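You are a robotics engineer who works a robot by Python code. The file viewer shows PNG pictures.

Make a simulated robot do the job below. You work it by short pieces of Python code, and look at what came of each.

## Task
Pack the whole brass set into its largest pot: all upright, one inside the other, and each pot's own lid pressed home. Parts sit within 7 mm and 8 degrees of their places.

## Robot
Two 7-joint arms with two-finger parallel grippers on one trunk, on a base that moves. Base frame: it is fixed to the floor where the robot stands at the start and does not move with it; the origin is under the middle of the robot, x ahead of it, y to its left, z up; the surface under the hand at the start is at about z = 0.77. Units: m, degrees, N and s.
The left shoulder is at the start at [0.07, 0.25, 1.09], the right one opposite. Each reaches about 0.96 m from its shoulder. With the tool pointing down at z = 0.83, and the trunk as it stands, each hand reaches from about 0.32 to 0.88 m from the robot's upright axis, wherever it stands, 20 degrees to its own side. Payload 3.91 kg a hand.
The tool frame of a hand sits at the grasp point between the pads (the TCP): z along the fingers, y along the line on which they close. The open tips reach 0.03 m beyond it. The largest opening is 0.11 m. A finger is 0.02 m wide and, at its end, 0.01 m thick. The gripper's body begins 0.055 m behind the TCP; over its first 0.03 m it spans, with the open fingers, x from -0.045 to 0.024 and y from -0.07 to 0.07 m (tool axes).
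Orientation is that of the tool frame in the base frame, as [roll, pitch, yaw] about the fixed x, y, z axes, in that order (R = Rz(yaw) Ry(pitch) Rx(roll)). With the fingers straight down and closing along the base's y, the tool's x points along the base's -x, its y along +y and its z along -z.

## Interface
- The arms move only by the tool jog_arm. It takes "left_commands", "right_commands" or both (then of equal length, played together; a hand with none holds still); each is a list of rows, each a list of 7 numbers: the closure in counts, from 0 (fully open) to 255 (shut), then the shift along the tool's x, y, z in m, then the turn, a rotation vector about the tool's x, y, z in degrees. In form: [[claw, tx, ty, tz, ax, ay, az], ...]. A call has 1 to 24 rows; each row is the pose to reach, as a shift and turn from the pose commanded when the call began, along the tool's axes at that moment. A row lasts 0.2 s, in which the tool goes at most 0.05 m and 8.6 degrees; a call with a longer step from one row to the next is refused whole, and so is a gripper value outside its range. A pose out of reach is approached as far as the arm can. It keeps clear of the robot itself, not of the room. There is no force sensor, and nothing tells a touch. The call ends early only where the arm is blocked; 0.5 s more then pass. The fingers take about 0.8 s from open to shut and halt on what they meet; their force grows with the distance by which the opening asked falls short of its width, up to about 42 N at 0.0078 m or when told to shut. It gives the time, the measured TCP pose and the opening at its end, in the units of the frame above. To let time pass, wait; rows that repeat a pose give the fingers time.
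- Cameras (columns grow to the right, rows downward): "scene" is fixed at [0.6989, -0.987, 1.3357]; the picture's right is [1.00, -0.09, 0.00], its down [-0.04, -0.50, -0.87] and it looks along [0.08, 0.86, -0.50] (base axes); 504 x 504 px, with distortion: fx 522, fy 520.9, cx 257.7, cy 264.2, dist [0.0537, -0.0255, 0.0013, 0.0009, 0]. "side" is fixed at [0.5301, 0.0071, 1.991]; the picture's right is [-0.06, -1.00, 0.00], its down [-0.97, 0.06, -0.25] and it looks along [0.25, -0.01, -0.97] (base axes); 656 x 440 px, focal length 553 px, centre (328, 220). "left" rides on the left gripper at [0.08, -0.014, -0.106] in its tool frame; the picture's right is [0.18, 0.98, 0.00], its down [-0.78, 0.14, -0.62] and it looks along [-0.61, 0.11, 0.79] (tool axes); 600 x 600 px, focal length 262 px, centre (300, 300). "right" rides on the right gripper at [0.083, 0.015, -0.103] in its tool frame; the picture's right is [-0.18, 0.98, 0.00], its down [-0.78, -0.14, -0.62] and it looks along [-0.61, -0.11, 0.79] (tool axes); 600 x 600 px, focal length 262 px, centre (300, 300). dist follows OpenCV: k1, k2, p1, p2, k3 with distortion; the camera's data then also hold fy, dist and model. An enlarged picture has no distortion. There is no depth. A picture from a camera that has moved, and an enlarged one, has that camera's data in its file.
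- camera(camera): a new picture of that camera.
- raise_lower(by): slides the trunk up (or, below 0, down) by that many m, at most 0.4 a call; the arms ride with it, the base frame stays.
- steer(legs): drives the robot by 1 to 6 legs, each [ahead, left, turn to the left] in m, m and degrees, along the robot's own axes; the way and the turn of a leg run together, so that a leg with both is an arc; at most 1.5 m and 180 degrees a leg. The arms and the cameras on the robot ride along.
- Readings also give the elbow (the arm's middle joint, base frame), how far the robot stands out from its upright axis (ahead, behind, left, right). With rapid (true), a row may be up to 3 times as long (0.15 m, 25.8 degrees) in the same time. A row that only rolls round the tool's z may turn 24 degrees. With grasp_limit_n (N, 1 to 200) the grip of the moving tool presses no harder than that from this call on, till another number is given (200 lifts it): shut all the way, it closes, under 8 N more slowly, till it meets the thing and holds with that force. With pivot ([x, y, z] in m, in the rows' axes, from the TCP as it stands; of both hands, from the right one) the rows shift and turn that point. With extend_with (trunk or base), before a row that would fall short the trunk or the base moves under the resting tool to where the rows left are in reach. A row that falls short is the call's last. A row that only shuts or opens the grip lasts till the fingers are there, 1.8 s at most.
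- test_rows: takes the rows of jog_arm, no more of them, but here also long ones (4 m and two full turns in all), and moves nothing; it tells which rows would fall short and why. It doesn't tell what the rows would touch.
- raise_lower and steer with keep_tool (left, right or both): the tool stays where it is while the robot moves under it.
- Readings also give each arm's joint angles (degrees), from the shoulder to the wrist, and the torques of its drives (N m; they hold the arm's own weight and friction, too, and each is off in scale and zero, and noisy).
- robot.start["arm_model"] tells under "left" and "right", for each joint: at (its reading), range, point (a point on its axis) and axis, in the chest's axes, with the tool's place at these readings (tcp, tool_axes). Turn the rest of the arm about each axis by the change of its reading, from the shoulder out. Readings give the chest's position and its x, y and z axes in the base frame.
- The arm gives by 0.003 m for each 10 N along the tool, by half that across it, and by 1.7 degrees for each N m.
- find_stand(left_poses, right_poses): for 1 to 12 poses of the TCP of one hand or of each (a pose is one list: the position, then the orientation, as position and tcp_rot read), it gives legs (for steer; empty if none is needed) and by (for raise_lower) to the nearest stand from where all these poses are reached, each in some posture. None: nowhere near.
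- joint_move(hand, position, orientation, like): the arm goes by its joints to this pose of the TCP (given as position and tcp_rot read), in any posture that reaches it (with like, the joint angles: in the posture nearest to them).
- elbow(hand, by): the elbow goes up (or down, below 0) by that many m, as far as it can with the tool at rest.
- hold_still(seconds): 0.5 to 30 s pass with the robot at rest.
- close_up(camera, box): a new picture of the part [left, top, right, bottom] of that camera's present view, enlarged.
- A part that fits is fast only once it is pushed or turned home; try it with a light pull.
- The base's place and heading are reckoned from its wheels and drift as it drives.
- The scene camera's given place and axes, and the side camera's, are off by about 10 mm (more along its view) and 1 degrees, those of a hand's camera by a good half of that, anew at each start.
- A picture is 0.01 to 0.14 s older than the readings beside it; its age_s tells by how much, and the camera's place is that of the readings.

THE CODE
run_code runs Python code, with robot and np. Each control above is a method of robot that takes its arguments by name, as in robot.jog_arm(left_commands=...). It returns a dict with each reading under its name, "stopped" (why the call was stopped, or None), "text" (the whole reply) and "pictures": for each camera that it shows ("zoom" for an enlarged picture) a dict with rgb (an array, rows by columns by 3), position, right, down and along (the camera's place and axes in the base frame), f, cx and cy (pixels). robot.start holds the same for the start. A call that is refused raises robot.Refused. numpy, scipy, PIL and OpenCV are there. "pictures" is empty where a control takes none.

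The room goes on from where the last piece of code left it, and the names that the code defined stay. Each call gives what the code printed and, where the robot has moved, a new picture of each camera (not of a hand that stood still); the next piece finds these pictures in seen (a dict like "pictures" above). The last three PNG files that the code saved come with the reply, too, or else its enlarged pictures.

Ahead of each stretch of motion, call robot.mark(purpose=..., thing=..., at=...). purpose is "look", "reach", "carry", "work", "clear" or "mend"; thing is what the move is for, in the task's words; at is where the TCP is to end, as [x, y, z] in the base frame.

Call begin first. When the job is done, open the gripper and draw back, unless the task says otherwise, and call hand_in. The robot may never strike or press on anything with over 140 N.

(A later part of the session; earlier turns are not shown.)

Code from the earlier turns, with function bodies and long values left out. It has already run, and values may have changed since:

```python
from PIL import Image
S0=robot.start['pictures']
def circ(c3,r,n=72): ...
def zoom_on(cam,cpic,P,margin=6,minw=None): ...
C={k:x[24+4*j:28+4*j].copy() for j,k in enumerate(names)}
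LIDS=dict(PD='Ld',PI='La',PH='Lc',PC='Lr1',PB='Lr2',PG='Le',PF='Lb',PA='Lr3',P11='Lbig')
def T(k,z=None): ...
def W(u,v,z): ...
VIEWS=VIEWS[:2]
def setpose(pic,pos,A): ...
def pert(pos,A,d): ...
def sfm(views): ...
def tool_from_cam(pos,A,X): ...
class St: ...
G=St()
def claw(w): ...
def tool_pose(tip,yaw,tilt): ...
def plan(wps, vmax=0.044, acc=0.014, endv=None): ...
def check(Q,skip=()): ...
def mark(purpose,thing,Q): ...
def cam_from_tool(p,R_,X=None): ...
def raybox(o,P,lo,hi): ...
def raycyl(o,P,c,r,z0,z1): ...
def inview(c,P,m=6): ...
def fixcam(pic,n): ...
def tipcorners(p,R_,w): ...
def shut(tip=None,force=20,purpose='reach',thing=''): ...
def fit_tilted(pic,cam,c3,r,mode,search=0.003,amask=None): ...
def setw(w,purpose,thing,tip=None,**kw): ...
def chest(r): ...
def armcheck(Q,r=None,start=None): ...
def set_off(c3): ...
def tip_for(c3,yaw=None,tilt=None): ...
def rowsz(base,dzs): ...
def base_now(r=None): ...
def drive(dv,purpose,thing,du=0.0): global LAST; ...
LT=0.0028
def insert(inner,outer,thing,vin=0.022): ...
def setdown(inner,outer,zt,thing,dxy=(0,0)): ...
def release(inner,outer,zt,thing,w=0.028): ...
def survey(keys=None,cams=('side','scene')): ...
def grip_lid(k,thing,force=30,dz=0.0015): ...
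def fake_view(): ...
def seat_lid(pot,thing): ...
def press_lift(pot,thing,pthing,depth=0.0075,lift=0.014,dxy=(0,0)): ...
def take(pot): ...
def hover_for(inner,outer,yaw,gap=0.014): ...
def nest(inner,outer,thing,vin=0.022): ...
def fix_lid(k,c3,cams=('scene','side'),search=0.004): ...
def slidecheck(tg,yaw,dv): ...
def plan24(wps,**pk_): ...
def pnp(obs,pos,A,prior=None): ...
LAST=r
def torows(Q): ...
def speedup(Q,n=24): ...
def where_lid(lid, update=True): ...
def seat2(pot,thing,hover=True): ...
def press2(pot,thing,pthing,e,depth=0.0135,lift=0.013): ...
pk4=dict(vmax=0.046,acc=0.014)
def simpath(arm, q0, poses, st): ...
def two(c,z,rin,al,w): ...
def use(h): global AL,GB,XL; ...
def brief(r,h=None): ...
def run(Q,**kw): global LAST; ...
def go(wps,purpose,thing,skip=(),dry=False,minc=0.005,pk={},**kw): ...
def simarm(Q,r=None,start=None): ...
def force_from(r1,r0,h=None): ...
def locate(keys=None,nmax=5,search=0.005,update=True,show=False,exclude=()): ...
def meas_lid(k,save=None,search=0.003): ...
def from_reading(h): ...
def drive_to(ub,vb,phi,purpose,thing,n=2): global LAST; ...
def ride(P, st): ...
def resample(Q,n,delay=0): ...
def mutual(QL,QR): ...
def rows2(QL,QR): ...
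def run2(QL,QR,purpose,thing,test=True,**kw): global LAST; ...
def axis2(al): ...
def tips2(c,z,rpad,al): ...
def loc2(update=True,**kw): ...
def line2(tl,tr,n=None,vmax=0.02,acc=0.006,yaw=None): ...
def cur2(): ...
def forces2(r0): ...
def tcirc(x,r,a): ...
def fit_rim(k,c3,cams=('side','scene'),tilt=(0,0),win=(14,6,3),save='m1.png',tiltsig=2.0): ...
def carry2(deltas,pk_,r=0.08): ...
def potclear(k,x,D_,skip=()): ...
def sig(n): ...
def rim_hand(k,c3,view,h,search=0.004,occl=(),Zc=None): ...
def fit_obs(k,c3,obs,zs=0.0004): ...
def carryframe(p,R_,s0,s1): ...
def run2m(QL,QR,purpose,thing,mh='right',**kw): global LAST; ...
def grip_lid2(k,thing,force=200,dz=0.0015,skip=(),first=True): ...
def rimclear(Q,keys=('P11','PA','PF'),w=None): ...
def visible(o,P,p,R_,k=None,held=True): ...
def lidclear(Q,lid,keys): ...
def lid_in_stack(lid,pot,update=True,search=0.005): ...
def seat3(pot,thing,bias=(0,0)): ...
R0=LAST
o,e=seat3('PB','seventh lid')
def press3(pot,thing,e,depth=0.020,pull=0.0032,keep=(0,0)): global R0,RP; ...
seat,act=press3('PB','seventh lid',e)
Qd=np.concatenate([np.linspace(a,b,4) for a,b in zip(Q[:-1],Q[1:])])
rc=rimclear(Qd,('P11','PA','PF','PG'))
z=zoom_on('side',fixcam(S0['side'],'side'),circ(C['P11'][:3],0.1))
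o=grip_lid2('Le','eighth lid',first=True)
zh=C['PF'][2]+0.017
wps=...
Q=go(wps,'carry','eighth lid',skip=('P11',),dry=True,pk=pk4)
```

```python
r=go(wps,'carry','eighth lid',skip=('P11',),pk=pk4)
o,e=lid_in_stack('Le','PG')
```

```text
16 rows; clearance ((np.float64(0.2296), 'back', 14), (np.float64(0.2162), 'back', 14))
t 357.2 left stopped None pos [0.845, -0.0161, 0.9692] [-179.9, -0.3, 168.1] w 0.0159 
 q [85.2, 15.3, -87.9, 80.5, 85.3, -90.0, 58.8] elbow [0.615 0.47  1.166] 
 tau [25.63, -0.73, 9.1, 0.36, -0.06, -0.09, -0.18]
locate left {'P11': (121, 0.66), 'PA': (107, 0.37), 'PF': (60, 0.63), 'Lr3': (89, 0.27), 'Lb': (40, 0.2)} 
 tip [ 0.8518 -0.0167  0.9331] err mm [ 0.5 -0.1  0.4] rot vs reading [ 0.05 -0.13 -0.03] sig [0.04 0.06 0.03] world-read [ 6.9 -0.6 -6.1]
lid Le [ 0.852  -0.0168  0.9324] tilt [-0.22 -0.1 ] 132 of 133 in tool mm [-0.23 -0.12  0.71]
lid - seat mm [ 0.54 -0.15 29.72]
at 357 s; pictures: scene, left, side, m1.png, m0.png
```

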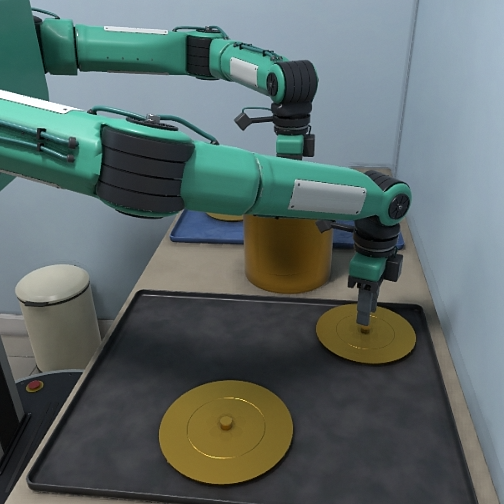

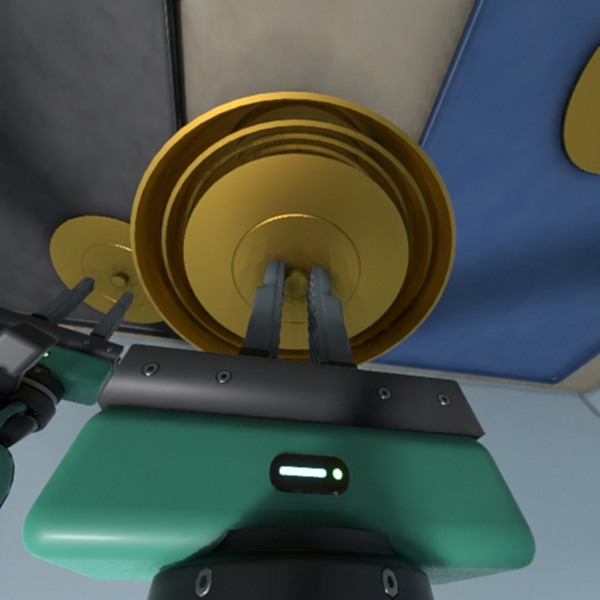

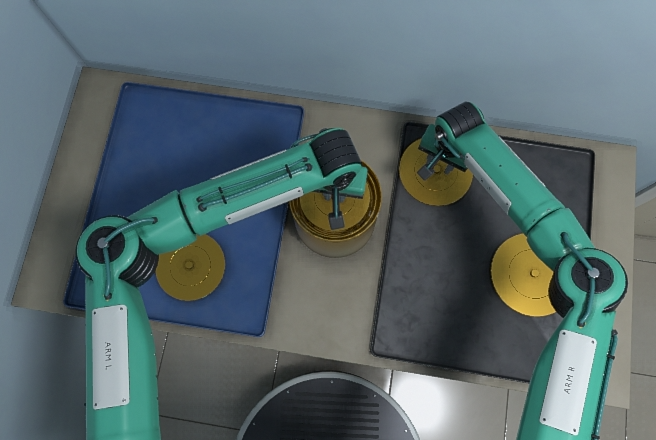

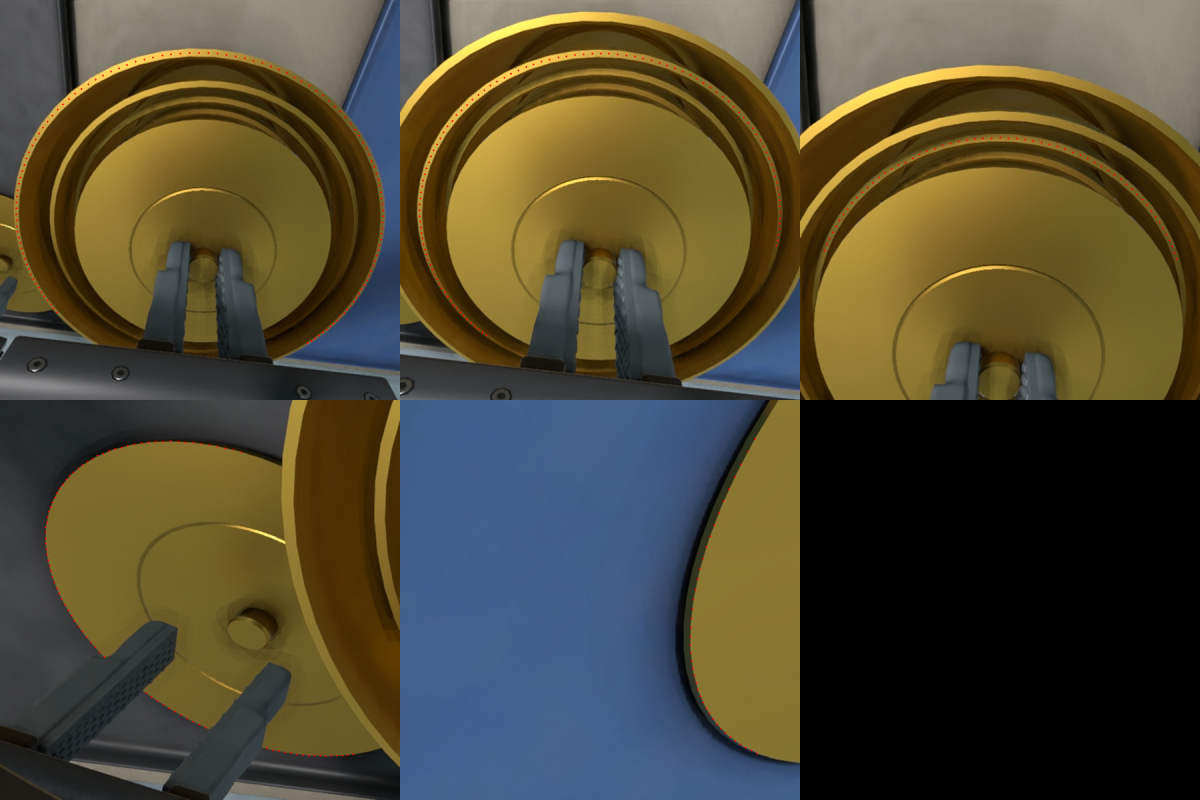

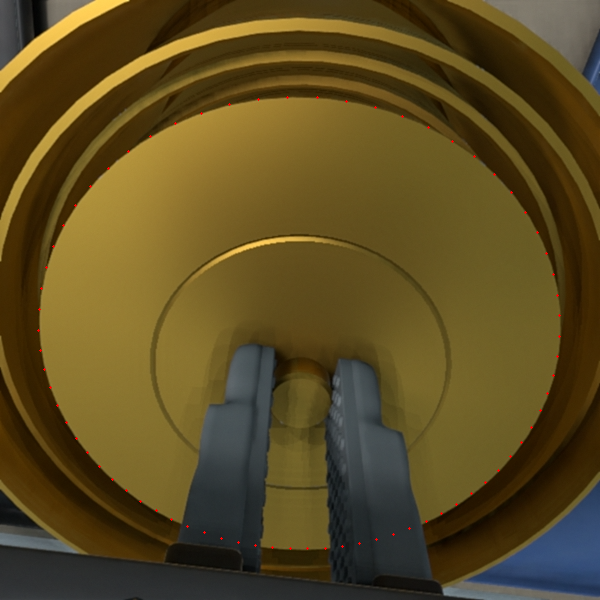

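```python
set_off(o[0]); R0=LAST
o,e=seat3('PG','eighth lid'); print(force_from(LAST,R0))
assert np.linalg.norm(e[:2])<0.002 and e[2]<0.003 and np.abs(o[1]).max()<1
set_off(o[0]); seat,act=press3('PG','eighth lid',e,depth=0.0195)
```

```text
4 rows; clearance ((np.float64(0.2291), 'back', 0), (np.float64(0.2157), 'back', 0))
t 358.5 left stopped None pos [0.8469, -0.0182, 0.9415] [-179.9, -0.2, 168.2] w 0.0159 
 q [82.9, 15.0, -88.8, 79.9, 83.4, -88.1, 58.6] elbow [0.616 0.467 1.148] 
 tau [25.6, -1.78, 8.75, 1.37, 0.32, 0.08, -0.16]
locate left {'P11': (97, 0.63), 'PA': (93, 0.37), 'PF': (93, 0.64), 'Lr3': (58, 0.14)} 
 tip [ 0.8512 -0.0174  0.9045] err mm [-0.1 -0.9  0.6] rot vs reading [-0.01  0.08  0.02] sig [0.04 0.12 0.05] world-read [ 4.4  0.8 -7. ]
lid Le [ 0.8514 -0.0175  0.9038] tilt [0.07 0.09] 118 of 133 in tool mm [-0.25 -0.05  0.7 ]
lid - seat mm [-0.04 -0.83  1.15]
[-1.3 -1.5 -0.5]
t 359.4 left stopped None pos [0.846, -0.0166, 0.9391] [-179.8, 0.2, 168.0] w 0.016 
 q [82.4, 14.8, -88.7, 79.2, 82.8, -87.8, 58.1] elbow [0.615 0.463 1.145] 
 tau [3.91, -0.91, -4.11, -0.93, -0.16, 0.9, -0.14]
PRESS force [  4.   -2.2 -37.8]
locate left {'P11': (97, 0.64), 'PA': (92, 0.34), 'PF': (91, 0.66), 'Lr3': (57, 0.18)} 
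 tip [ 0.8514 -0.0169  0.9027] err mm [ 0.2 -0.3  0.4] rot vs reading [0.07 0.06 0.18] sig [0.04 0.11 0.04] world-read [ 5.3 -0.2 -6.4]
lid Le [ 0.8516 -0.0169  0.9025] tilt [0.12 0.06] 127 of 133 in tool mm [-0.23 -0.    0.23]
lid - seat mm [ 0.15 -0.23 -0.14]
t 360.2 left stopped None pos [0.8464, -0.0163, 0.9394] [-179.9, -0.1, 168.0] w 0.0159 
 q [82.5, 15.2, -88.3, 80.1, 82.8, -88.3, 58.5] elbow [0.614 0.47  1.148] 
 tau [29.81, 1.17, 11.24, 0.49, -0.15, -0.39, -0.07]
PULL force [0.9 3.5 7.5]
locate left {'P11': (97, 0.67), 'PA': (92, 0.36), 'PF': (91, 0.91), 'Lr3': (58, 0.17)} 
 tip [ 0.8515 -0.0166  0.903 ] err mm [0.3 0.  0.1] rot vs reading [-0.04  0.05  0.14] sig [0.04 0.11 0.04] world-read [ 5.2 -0.2 -6.4]
lid Le [ 0.8518 -0.0166  0.9028] tilt [0.17 0.1 ] 132 of 133 in tool mm [-0.24 -0.02  0.21]
lid - seat mm [0.33 0.03 0.11]
at 360 s; pictures: scene, left, side, m1.png, m0.png
```

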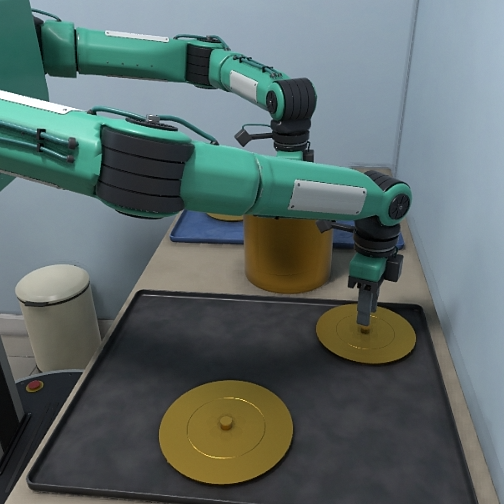

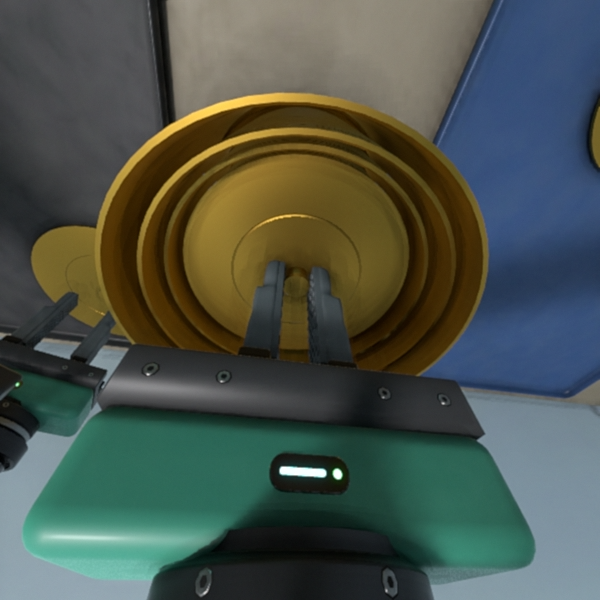

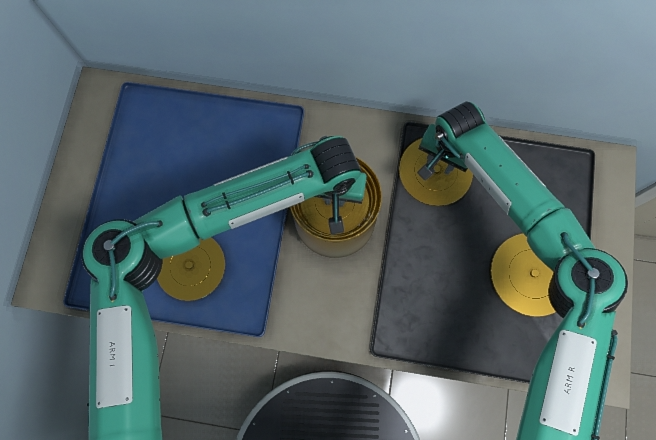

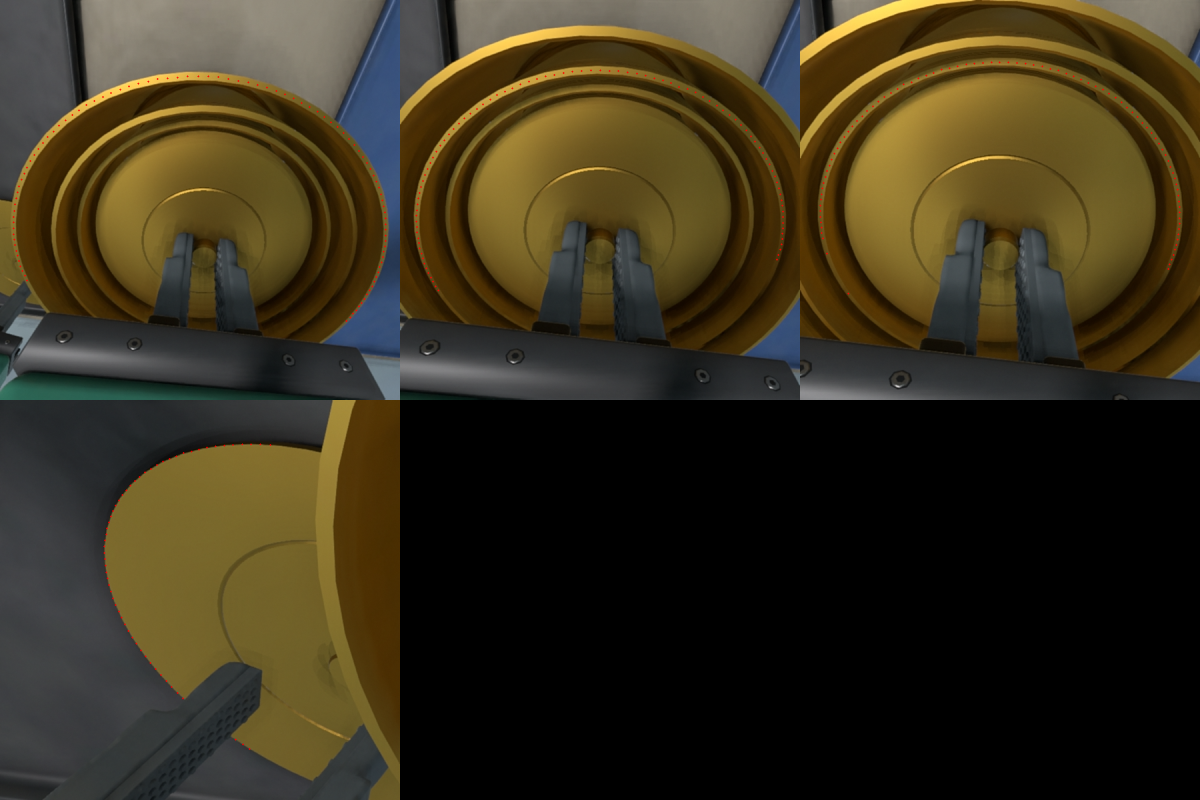

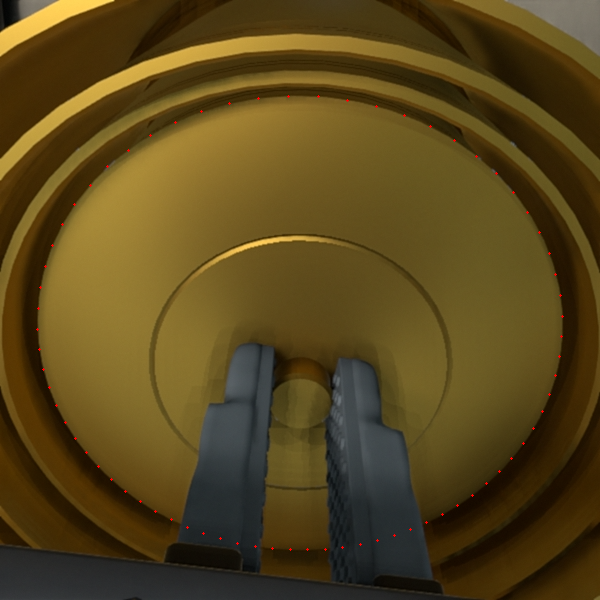

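```python
r=setw(0.034,'clear','eighth lid'); G.held=None; G.tip=act+[0,0,0.0032]; G.static.remove('PG')
locate(update=True,search=0.003); set_off(T('PG',C['PG'][2]+LT)); o=meas_lid('Le',search=0.0015); print('final',(o[0]-T('PG',C['PG'][2]+LT))*1000); C['Le'][:3]=o[0]
wps=[dict(tip=G.tip*[1,1,0]+[0,0,0.975],r=0.02),dict(tip=T('Lb',0.96),r=0.11),dict(tip=T('Lb',C['Lb'][2]+0.028))]
Q=go(wps,'reach','ninth lid',skip=('P11',),dry=True,pk=pk4); armcheck(Q)
Qd=np.concatenate([np.linspace(a,b,4) for a,b in zip(Q[:-1],Q[1:])]); rc=rimclear(Qd,('P11','PA','PF')); print(rc); assert rc[0]>0.012
```

```text
t 361.0 left stopped None pos [0.8468, -0.0154, 0.943] [-179.9, -0.1, 168.0] w 0.0339 
 q [82.7, 15.2, -88.2, 80.0, 83.0, -88.5, 58.5] elbow [0.612 0.468 1.146] 
 tau [25.24, -0.48, 8.23, 0.79, 0.1, -0.22, -0.1]
locate left {'P11': (99, 0.67), 'PA': (95, 0.36), 'PF': (98, 0.77), 'Lr3': (59, 0.2)} 
 tip [ 0.8522 -0.0159  0.9063] err mm [1.  0.7 0.2] rot vs reading [-0.01  0.08  0.16] sig [0.04 0.11 0.04] world-read [ 5.5 -0.5 -6.7]
lid Le [ 0.8517 -0.0166  0.9027] tilt [0.17 0.12] 133 of 136 in tool mm [ 0.32 -0.75  3.59]
final [0.27767515 0.08461894 0.07180979]
16 rows; clearance ((np.float64(0.2289), 'back', 2), (9,))
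arm clearance (0.073, 'leftwall', 12, 1) end q [ 71.  62. -92. 111.  74. -76.  45.] elbow [0.407 0.704 1.119] limit margins [ 83.  38.  55.  29.  76.  21. 112.]
(0.0249, 'P11')
at 361 s; pictures: scene, left, side, 1086_zoom.png, 1087_zoom.png, 1088_zoom.png
```

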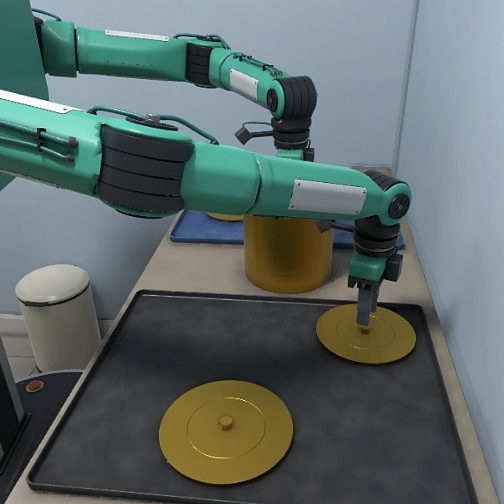

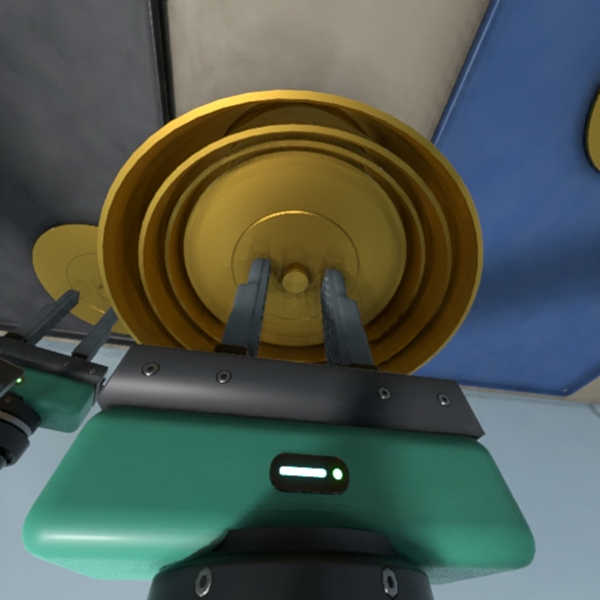

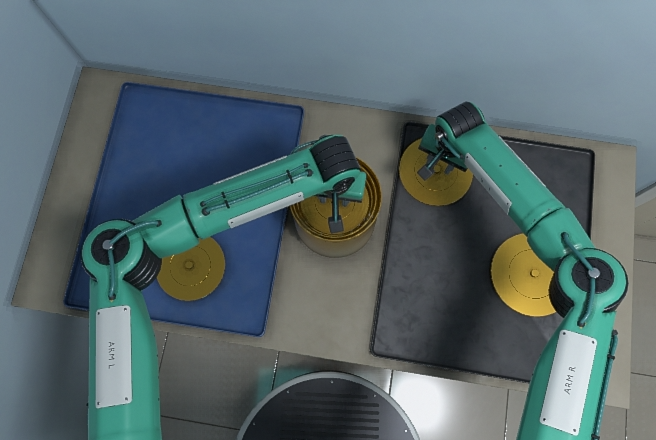

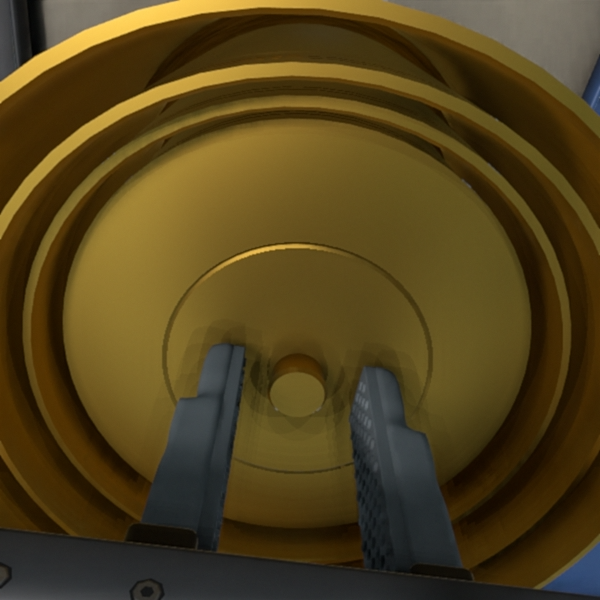

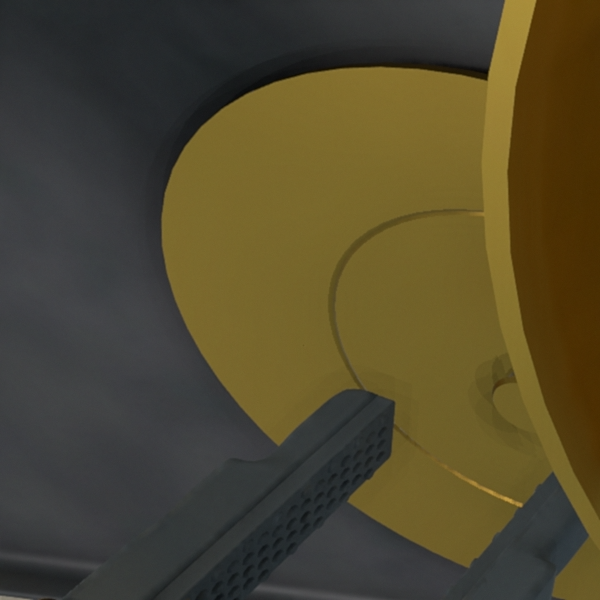

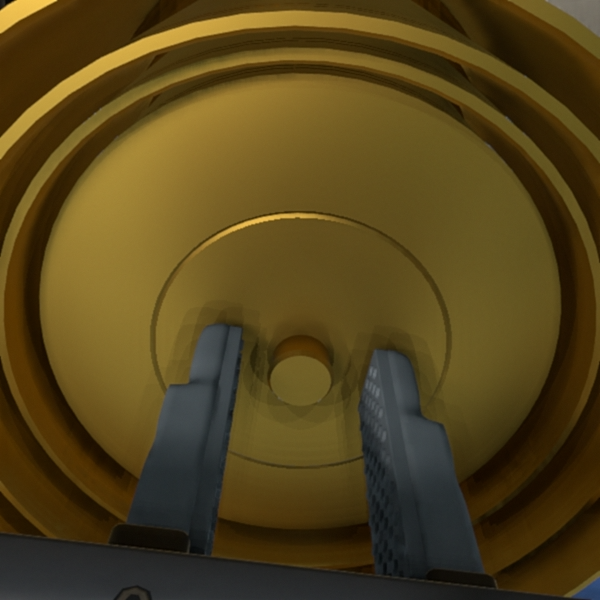

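```python
r=go(wps,'reach','ninth lid',skip=('P11',),pk=pk4)
locate(search=0.007)
o=grip_lid2('Lb','ninth lid',first=False)
zh=C['PA'][2]+0.018
wps=[dict(tip=G.tip*[1,1,0]+[0,0,0.985],r=0.12),dict(tip=tip_for(T('PF',0.980)),r=0.016),dict(tip=tip_for(T('PF',zh)),v=0.018)]
Q=go(wps,'carry','ninth lid',skip=('P11',),dry=True,pk=pk4); armcheck(Q)
print(lidclear(Q,'Lb',('P11',)),lidclear(Q,'Lb',('PA',)))
```

```text
16 rows; clearance ((np.float64(0.2289), 'back', 2), (9,))
t 365.2 left stopped None pos [0.7498, 0.3116, 0.8387] [-179.8, -0.2, 168.0] w 0.0339 
 q [71.4, 61.3, -92.6, 110.5, 74.6, -75.4, 45.0] elbow [0.399 0.699 1.131] 
 tau [16.01, 4.33, 8.01, 1.55, 0.1, -0.16, -0.13]
locate left {'Lb': (134, 0.2)} 
 tip [0.7555 0.3123 0.8021] err mm [-2.2 -0.4 -0.5] rot vs reading [-0.02 -0.05 -0.  ] sig [0.3  0.3  0.07] world-read [ 5.8  0.8 -6.6]
3 rows; clearance ((np.float64(0.1785), 'P11', 3), (9,))
t 366.2 left stopped None pos [0.7517, 0.3098, 0.8133] [-179.8, -0.2, 168.0] w 0.0339 
 q [69.0, 60.1, -93.3, 108.3, 72.8, -73.1, 44.8] elbow [0.398 0.695 1.117] 
 tau [15.82, 4.77, 8.41, 1.84, -0.01, -0.13, -0.12]
locate left {'Lb': (121, 0.2)} 
 tip [0.7575 0.3116 0.7761] err mm [-0.2 -1.1  0.1] rot vs reading [-0.05 -0.04 -0.  ] sig [0.3  0.3  0.06] world-read [ 5.9  1.9 -7.2]
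grip err [-0.20072237 -1.1231331   0.05186759]
t 366.8 left stopped None pos [0.7516, 0.3123, 0.8125] [-179.8, -0.2, 168.0] w 0.0159 
 q [69.0, 60.2, -93.2, 108.2, 72.9, -73.0, 44.5] elbow [0.401 0.698 1.118] 
 tau [16.09, 5.94, 7.79, 2.6, 0.01, -0.02, -0.08]
nothing seen
lid Lb [0.7579 0.3126 0.7747] tilt [ 0.02 -0.13] 135 of 135 in tool mm [-0.26 -0.06  1.4 ]
16 rows; clearance ((np.float64(0.229), 'back', 15), (np.float64(0.2082), 'back', 16))
arm clearance (0.073, 'leftwall', 3, 1) end q [ 86.  15. -87.  80.  86. -91.  58.] elbow [0.625 0.47  1.162] limit margins [ 82.  38.  54.  29.  75.  21. 113.]
(0.0097, 'P11', 15) (0.0116, 'PA', 15)
at 367 s; pictures: scene, left, side, m1.png
```

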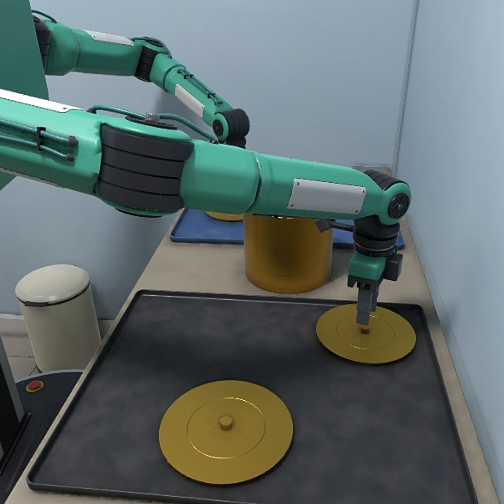

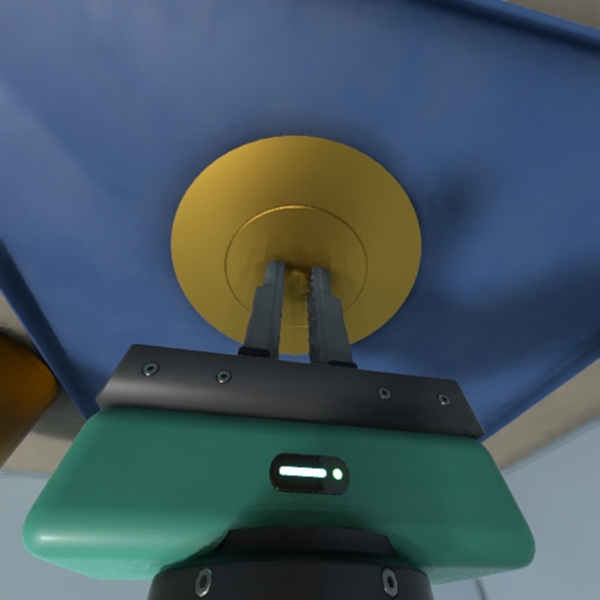

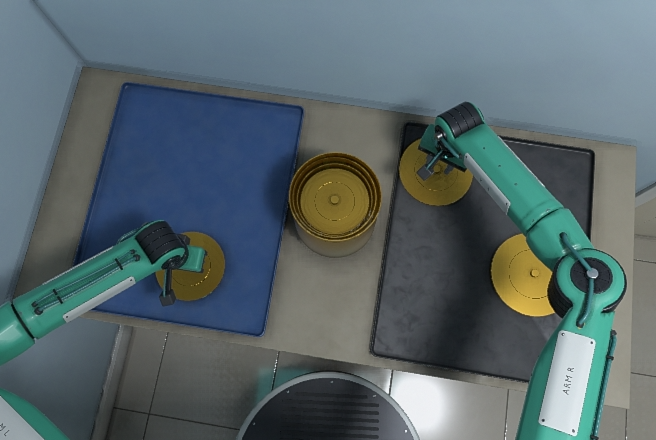

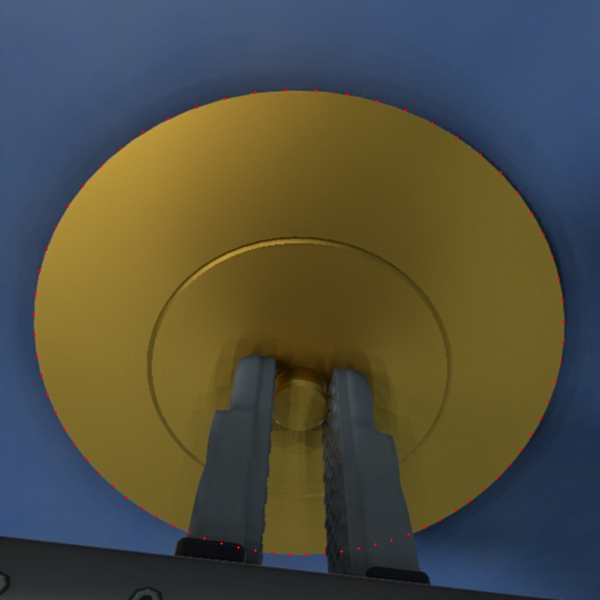

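```python
r=go(wps,'carry','ninth lid',skip=('P11',),pk=pk4)
o,e=lid_in_stack('Lb','PF')
```

```text
16 rows; clearance ((np.float64(0.229), 'back', 15), (np.float64(0.2082), 'back', 16))
t 370.6 left stopped None pos [0.8499, -0.0167, 0.9847] [-179.8, -0.2, 168.0] w 0.0159 
 q [86.0, 15.2, -87.1, 80.1, 85.9, -91.0, 58.4] elbow [0.616 0.466 1.172] 
 tau [27.04, 0.2, 9.41, 0.26, 0.1, -0.17, -0.11]
locate left {'P11': (132, 0.37), 'PA': (53, 0.27), 'Lr3': (97, 0.2)} 
 tip [ 0.8546 -0.0164  0.9486] err mm [ 2.8  0.1 -0.8] rot vs reading [0.03 0.05 0.1 ] sig [0.06 0.14 0.07] world-read [ 4.9  0.4 -6.1]
locate left {'P11': (133, 0.44), 'PA': (61, 0.22), 'Lr3': (96, 0.19)} 
 tip [ 0.8546 -0.0164  0.9486] err mm [-0. -0.  0.] rot vs reading [0.04 0.05 0.1 ] sig [0.06 0.15 0.07] world-read [ 4.9  0.3 -6.1]
lid Lb [ 0.8549 -0.0166  0.9473] tilt [-0.06 -0.13] 134 of 135 in tool mm [-0.32 -0.1   1.29]
lid - seat mm [ 2.790e+00 -2.000e-02  2.958e+01]
at 371 s; pictures: scene, left, side, m1.png, m0.png
```

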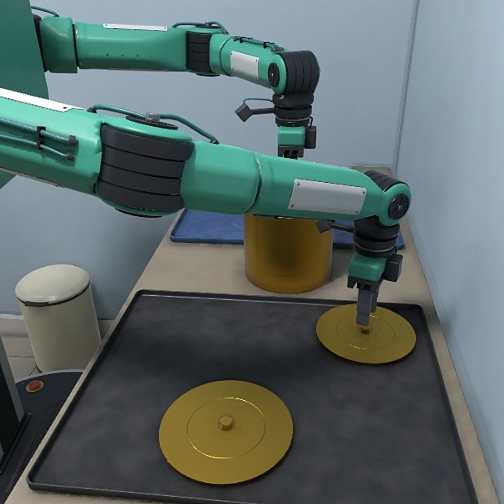

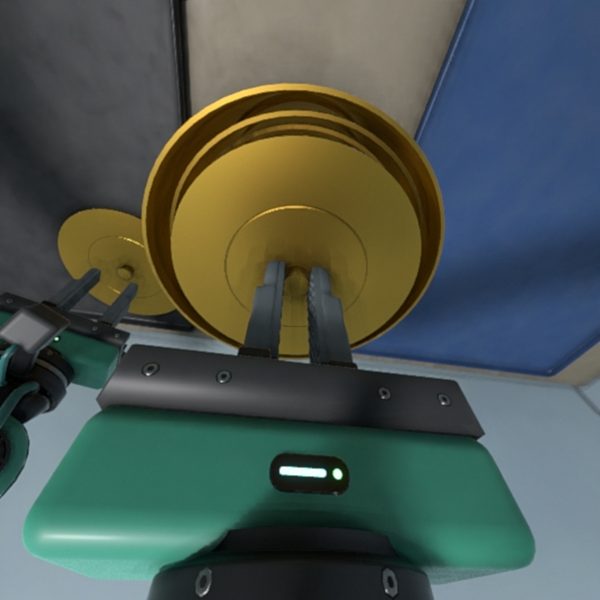

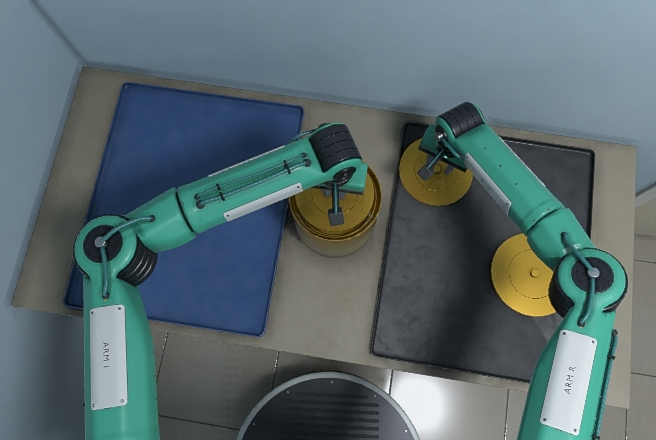

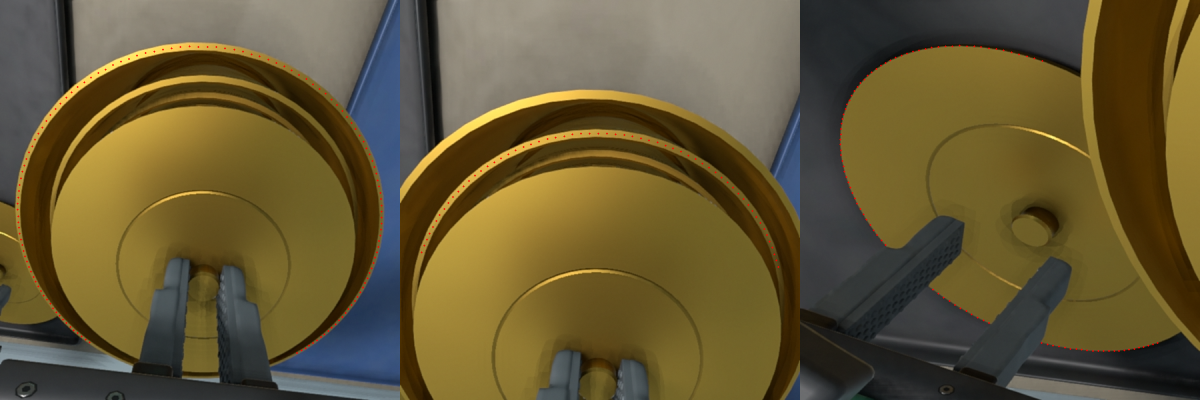

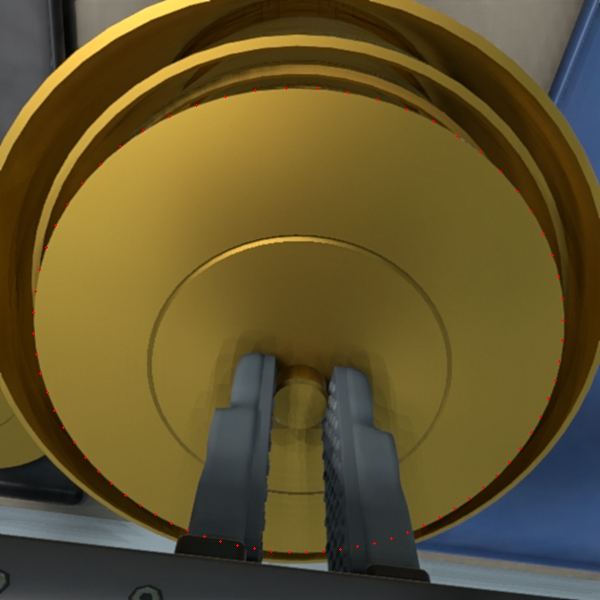

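```python
set_off(o[0]); R0=LAST
o,e=seat3('PF','ninth lid'); print(force_from(LAST,R0))
assert np.linalg.norm(e[:2])<0.002 and e[2]<0.003 and np.abs(o[1]).max()<1
set_off(o[0]); seat,act=press3('PF','ninth lid',e,depth=0.020,pull=0.0027)
```

```text
4 rows; clearance ((np.float64(0.2264), 'back', 0), (np.float64(0.2055), 'back', 0))
t 372.5 left stopped None pos [0.8467, -0.0154, 0.9574] [-179.8, -0.2, 168.0] w 0.0159 
 q [83.7, 15.4, -88.0, 80.6, 83.9, -89.2, 58.7] elbow [0.614 0.467 1.158] 
 tau [26.21, -0.1, 9.41, 0.8, -0.05, -0.08, -0.1]
locate left {'P11': (109, 0.42), 'PA': (90, 0.58), 'Lr3': (70, 0.17)} 
 tip [ 0.8508 -0.0159  0.9203] err mm [-1.1  0.5  0.8] rot vs reading [0.02 0.   0.09] sig [0.06 0.11 0.05] world-read [ 4.2 -0.5 -7.1]
lid Lb [ 0.8511 -0.0161  0.919 ] tilt [ 0.04 -0.02] 111 of 135 in tool mm [-0.37 -0.04  1.33]
lid - seat mm [-1.    0.5   1.26]
[ 0.3 -0.5 -0.7]
t 373.5 left stopped None pos [0.8484, -0.0166, 0.9548] [-180.0, 0.2, 168.3] w 0.0161 
 q [83.1, 14.9, -87.9, 79.5, 83.2, -88.8, 58.2] elbow [0.615 0.469 1.153] 
 tau [5.65, -0.95, -2.94, 0.38, 0.2, 0.63, -0.09]
PRESS force [  0.7  -3.7 -35.2]
locate left {'P11': (107, 0.4), 'PA': (91, 0.5), 'Lr3': (73, 0.19)} 
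 tip [ 0.852  -0.0165  0.9178] err mm [ 0.3 -0.  -0.2] rot vs reading [-0.13  0.04 -0.1 ] sig [0.05 0.1  0.05] world-read [ 3.5  0.2 -7. ]
lid Lb [ 0.8523 -0.0165  0.9176] tilt [0.05 0.03] 127 of 135 in tool mm [-0.26 -0.03  0.23]
lid - seat mm [ 0.15  0.03 -0.09]
t 374.3 left stopped None pos [0.8486, -0.0167, 0.955] [-180.0, 0.0, 168.1] w 0.0159 
 q [83.3, 15.3, -87.6, 80.5, 83.2, -89.3, 58.7] elbow [0.613 0.473 1.155] 
 tau [27.77, -1.75, 10.59, 1.22, 0.27, -0.1, -0.07]
PULL force [-1.2 -1.   3.1]
locate left {'P11': (108, 0.43), 'PA': (89, 0.54), 'Lr3': (69, 0.19)} 
 tip [ 0.8521 -0.0164  0.918 ] err mm [ 0.4 -0.   0.1] rot vs reading [-0.13  0.01  0.07] sig [0.05 0.11 0.05] world-read [ 3.5  0.3 -7. ]
lid Lb [ 0.8524 -0.0165  0.9178] tilt [0.07 0.08] 128 of 135 in tool mm [-0.25 -0.02  0.21]
lid - seat mm [0.25 0.04 0.09]
at 374 s; pictures: scene, left, side, m1.png, m0.png
```

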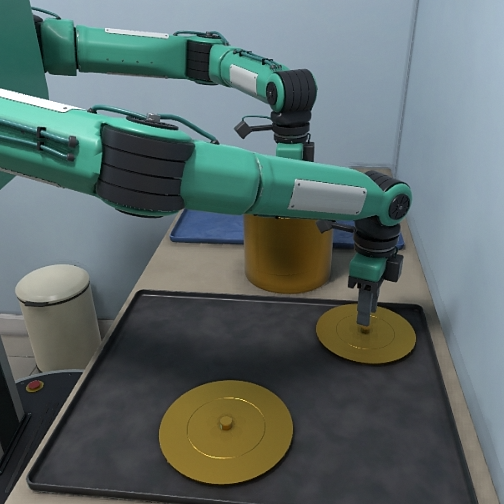

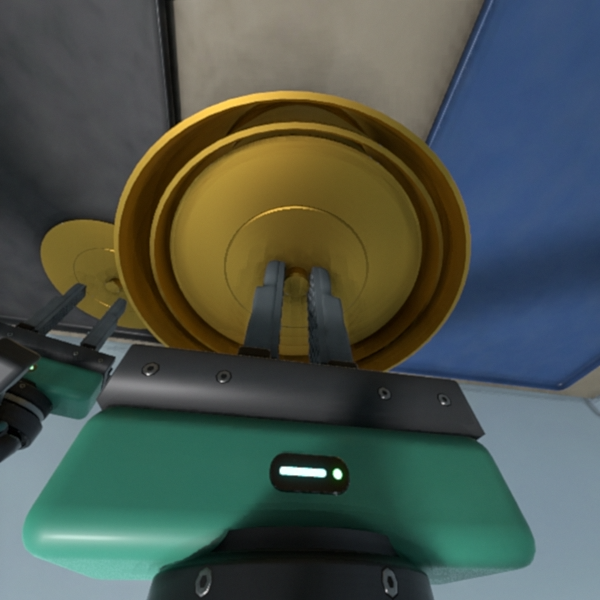

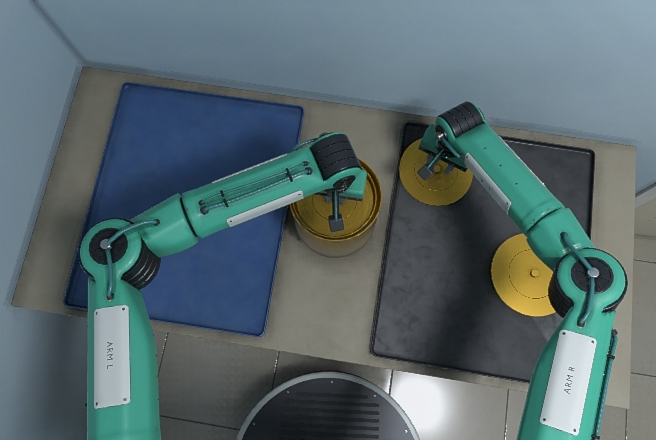

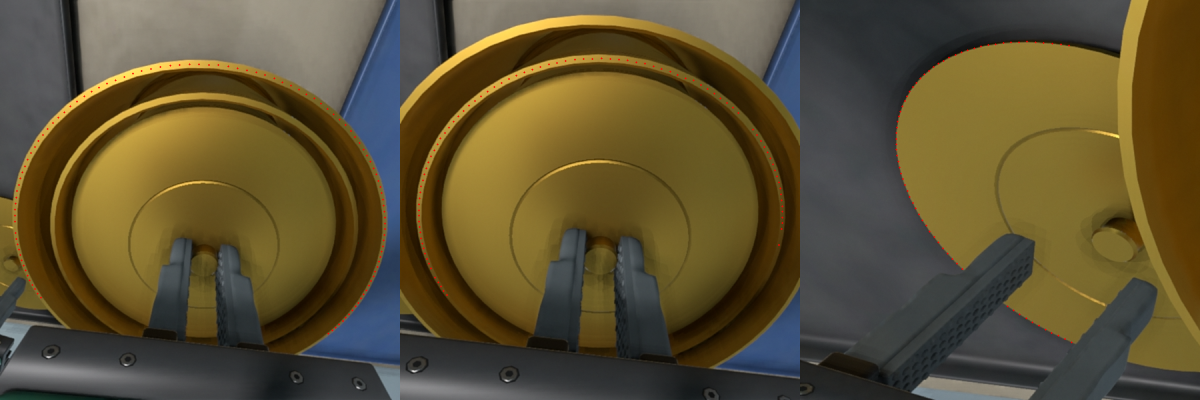

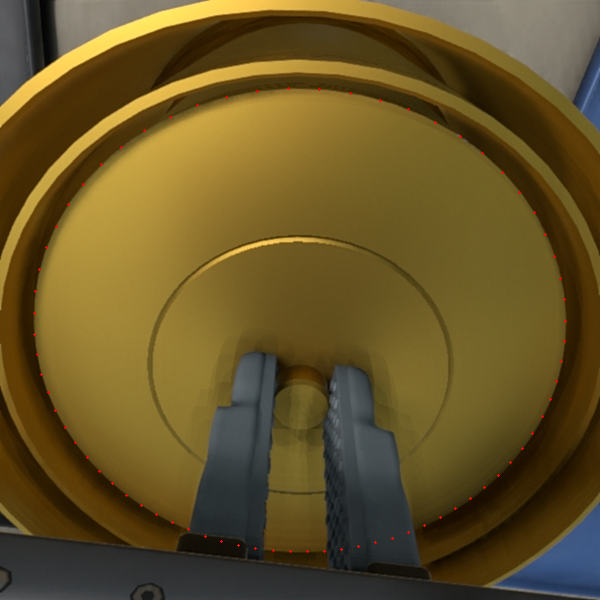

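```python
Q=rowsz(G.tip.copy(),[0.0013]); mark('work','ninth lid',Q); r=run(Q); f=force_from(LAST,R0); print('PULL',f)
tc=G.tip.copy(); G.tip=act.copy(); o,e2=lid_in_stack('Lb','PF',update=False,search=0.003); G.tip=tc
assert e2[2]<0.0006 and f[2]>3.5
r=setw(0.034,'clear','ninth lid'); G.held=None; G.tip=act+[0,0,0.0035]; G.static.remove('PF')
locate(update=True,search=0.003); set_off(T('PF',C['PF'][2]+LT)); o=meas_lid('Lb',search=0.0015); print('final',(o[0]-T('PF',C['PF'][2]+LT))*1000); C['Lb'][:3]=o[0]
oh=rim_hand('PA',C['PA'][:3],VIEWS[-1],'left',0.002,occl=('P11',)); xh=fit_obs('PA',C['PA'][:3],[oh],zs=0.0005)
```

```text
t 374.6 left stopped None pos [0.8486, -0.0167, 0.9551] [-180.0, 0.0, 168.1] w 0.0159 
 q [83.2, 15.3, -87.6, 80.5, 83.2, -89.3, 58.8] elbow [0.613 0.473 1.155] 
 tau [29.94, -0.97, 11.76, 2.16, 0.69, -0.24, -0.12]
PULL [-3.1 -0.7  7.3]
locate left {'P11': (108, 0.4), 'PA': (92, 0.53), 'Lr3': (69, 0.16)} 
 tip [ 0.8521 -0.0164  0.918 ] err mm [ 0.3 -0.   0.1] rot vs reading [-0.11  0.01  0.04] sig [0.05 0.1  0.05] world-read [ 3.5  0.3 -7.1]
lid Lb [ 0.8523 -0.0165  0.9178] tilt [0.01 0.07] 126 of 135 in tool mm [-0.25 -0.02  0.22]
lid - seat mm [0.19 0.05 0.07]
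t 375.5 left stopped None pos [0.8463, -0.0175, 0.9568] [-180.0, -0.1, 168.1] w 0.0341 
 q [83.4, 15.3, -87.4, 80.5, 83.4, -89.6, 58.8] elbow [0.615 0.47  1.158] 
 tau [26.59, -0.31, 8.85, 0.23, 0.14, -0.11, -0.16]
locate left {'P11': (111, 0.36), 'PA': (89, 0.51), 'Lr3': (81, 0.16)} 
 tip [ 0.8514 -0.0161  0.9213] err mm [-0.4  0.3 -0.2] rot vs reading [-0.09  0.    0.04] sig [0.05 0.11 0.04] world-read [ 5.1  1.4 -5.5]
lid Lb [ 0.8523 -0.0165  0.9178] tilt [-0.    0.07] 115 of 122 in tool mm [-1.02 -0.18  3.46]
final [0.22267939 0.06306508 0.10458342]
PA [ 0.8529 -0.0161  0.93  ] sig mm [0.02 0.02 0.05] [(88, 121, 0.41)]
at 376 s; pictures: scene, left, side, m1.png, m0.png
```

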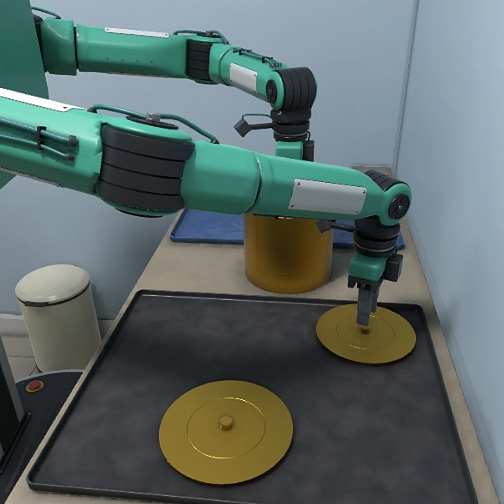

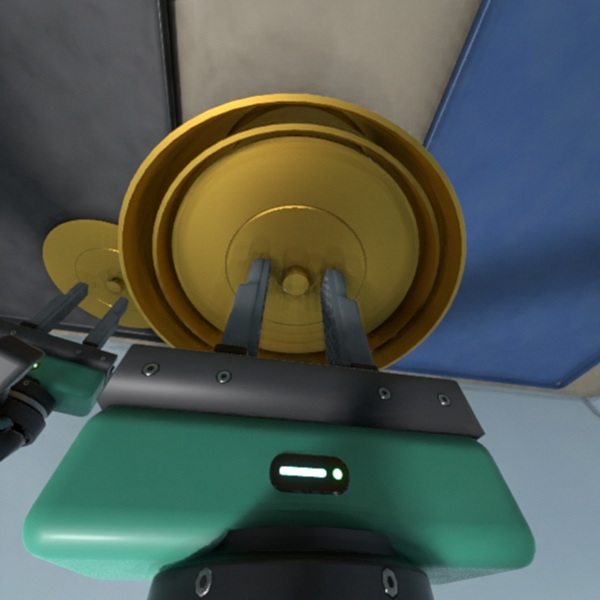

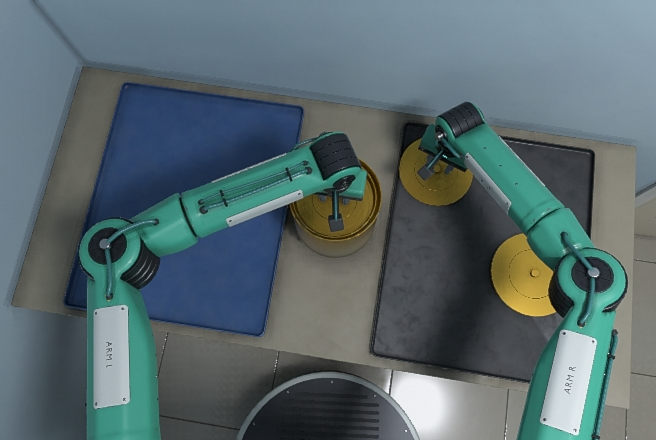

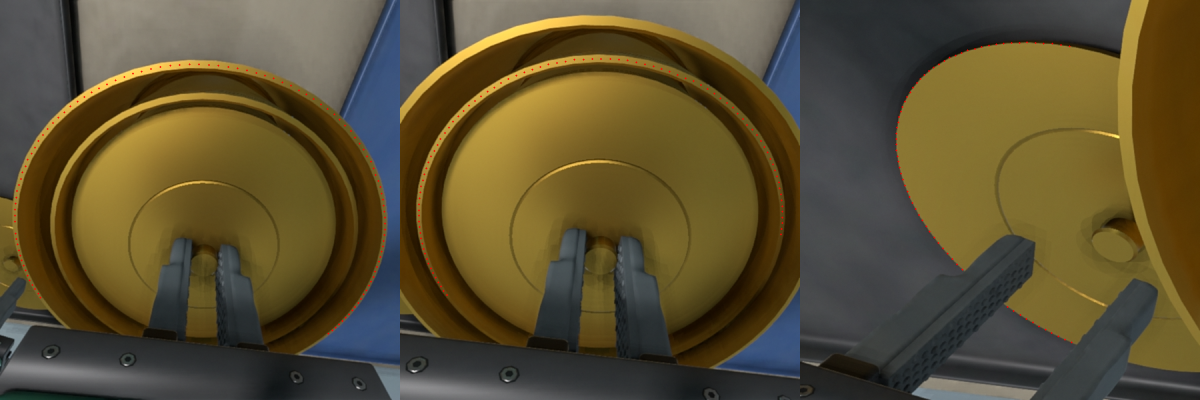

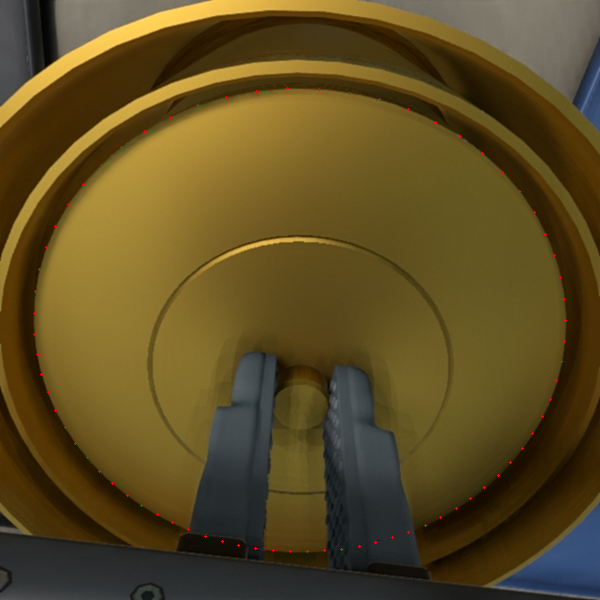

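```python
wps=[dict(tip=G.tip*[1,1,0]+[0,0,0.99],r=0.035),dict(tip=W(.73,.42,1.01),w=0.11)]
Q=go(wps,'clear','ninth lid',skip=('P11',),dry=True,pk=pk4); armcheck(Q)
Qd=np.concatenate([np.linspace(a,b,4) for a,b in zip(Q[:-1],Q[1:])]); rc=rimclear(Qd,('P11','PA')); print(rc); assert rc[0]>0.015
r=go(wps,'clear','ninth lid',skip=('P11',),pk=pk4)
use('right')
o=grip_lid2('Lr3','tenth lid',first=True)
zh=C['P11'][2]+0.018; TA=0.5*(C['PA'][:2]+C['P11'][:2])
wps=[dict(tip=G.tip*[1,1,0]+[0,0,0.985],r=0.07),dict(tip=tip_for(np.r_[TA,0.982],165),yaw=165,r=0.012),dict(tip=tip_for(np.r_[TA,zh],165),v=0.016)]
Q=go(wps,'carry','tenth lid',dry=True,pk=pk4); armcheck(Q)
print(lidclear(Q[:-2],'Lr3',('P11',)))
```

```text
12 rows; clearance ((np.float64(0.2296), 'back', 2), (9,))
arm clearance (0.104, 'leftwall', 11, 1) end q [ 88.  54. -81. 108.  91. -97.  48.] elbow [0.468 0.679 1.186] limit margins [ 82.  38.  60.  36.  73.  18. 113.]
(0.0493, 'P11')
12 rows; clearance ((np.float64(0.2296), 'back', 2), (9,))
t 378.4 left stopped None pos [0.7979, 0.2549, 1.0477] [-179.9, -0.1, 168.1] w 0.1078 
 q [85.6, 53.0, -78.5, 107.2, 89.8, -98.2, 47.5] elbow [0.456 0.674 1.187] 
 tau [19.87, 0.48, 8.39, -0.16, 0.04, -0.24, -0.02]
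locate right {'Lr3': (118, 0.15)} 
 tip [ 0.9493 -0.2584  0.8058] err mm [-0.1 -0.   0.3] rot vs reading [ 0.03  0.01 -0.  ] sig [0.29 0.32 0.09] world-read [ 5.7 -0.9 -7.5]
4 rows; clearance ((np.float64(0.0511), 'P11', 0), (9,))
t 379.7 right stopped None pos [0.9453, -0.2582, 0.8134] [-179.5, -0.1, 148.1] w 0.0339 
 q [79.7, 21.2, -103.8, 49.9, -86.4, 70.5, -124.2] elbow [ 0.679 -0.243  1.128] 
 tau [26.14, 0.39, 6.57, -2.2, 0.15, 0.11, -0.09]
locate right {'Lr3': (113, 0.2)} 
 tip [ 0.9506 -0.2597  0.7756] err mm [ 0.6 -0.6 -0.2] rot vs reading [ 0.03 -0.01  0.  ] sig [0.26 0.25 0.07] world-read [ 5.5 -1.3 -7.8]
grip err [ 0.59712627 -0.55400735 -0.22135447]
t 380.2 right stopped None pos [0.9452, -0.2597, 0.8131] [-179.5, -0.1, 148.1] w 0.016 
 q [79.6, 21.1, -103.8, 49.7, -86.3, 70.6, -124.4] elbow [ 0.679 -0.243  1.128] 
 tau [25.44, -0.36, 6.88, -1.55, 0.17, 0.12, -0.19]
nothing seen
lid Lr3 [ 0.9495 -0.259   0.7744] tilt [-0.07  0.08] 117 of 117 in tool mm [1.36 0.03 1.27]
15 rows; clearance ((np.float64(0.0193), 'P11', 15), (np.float64(0.0103), 'P11', 15))
arm clearance (0.089, 'back', 3, 3) end q [  96.   12. -100.   78.  -83.   83.  -94.] elbow [ 0.702 -0.178  1.228] limit margins [73. 35. 43. 49. 78. 29. 48.]
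(0.0298, 'P11', 12)
at 380 s; pictures: scene, right, left, side, m1.png
```

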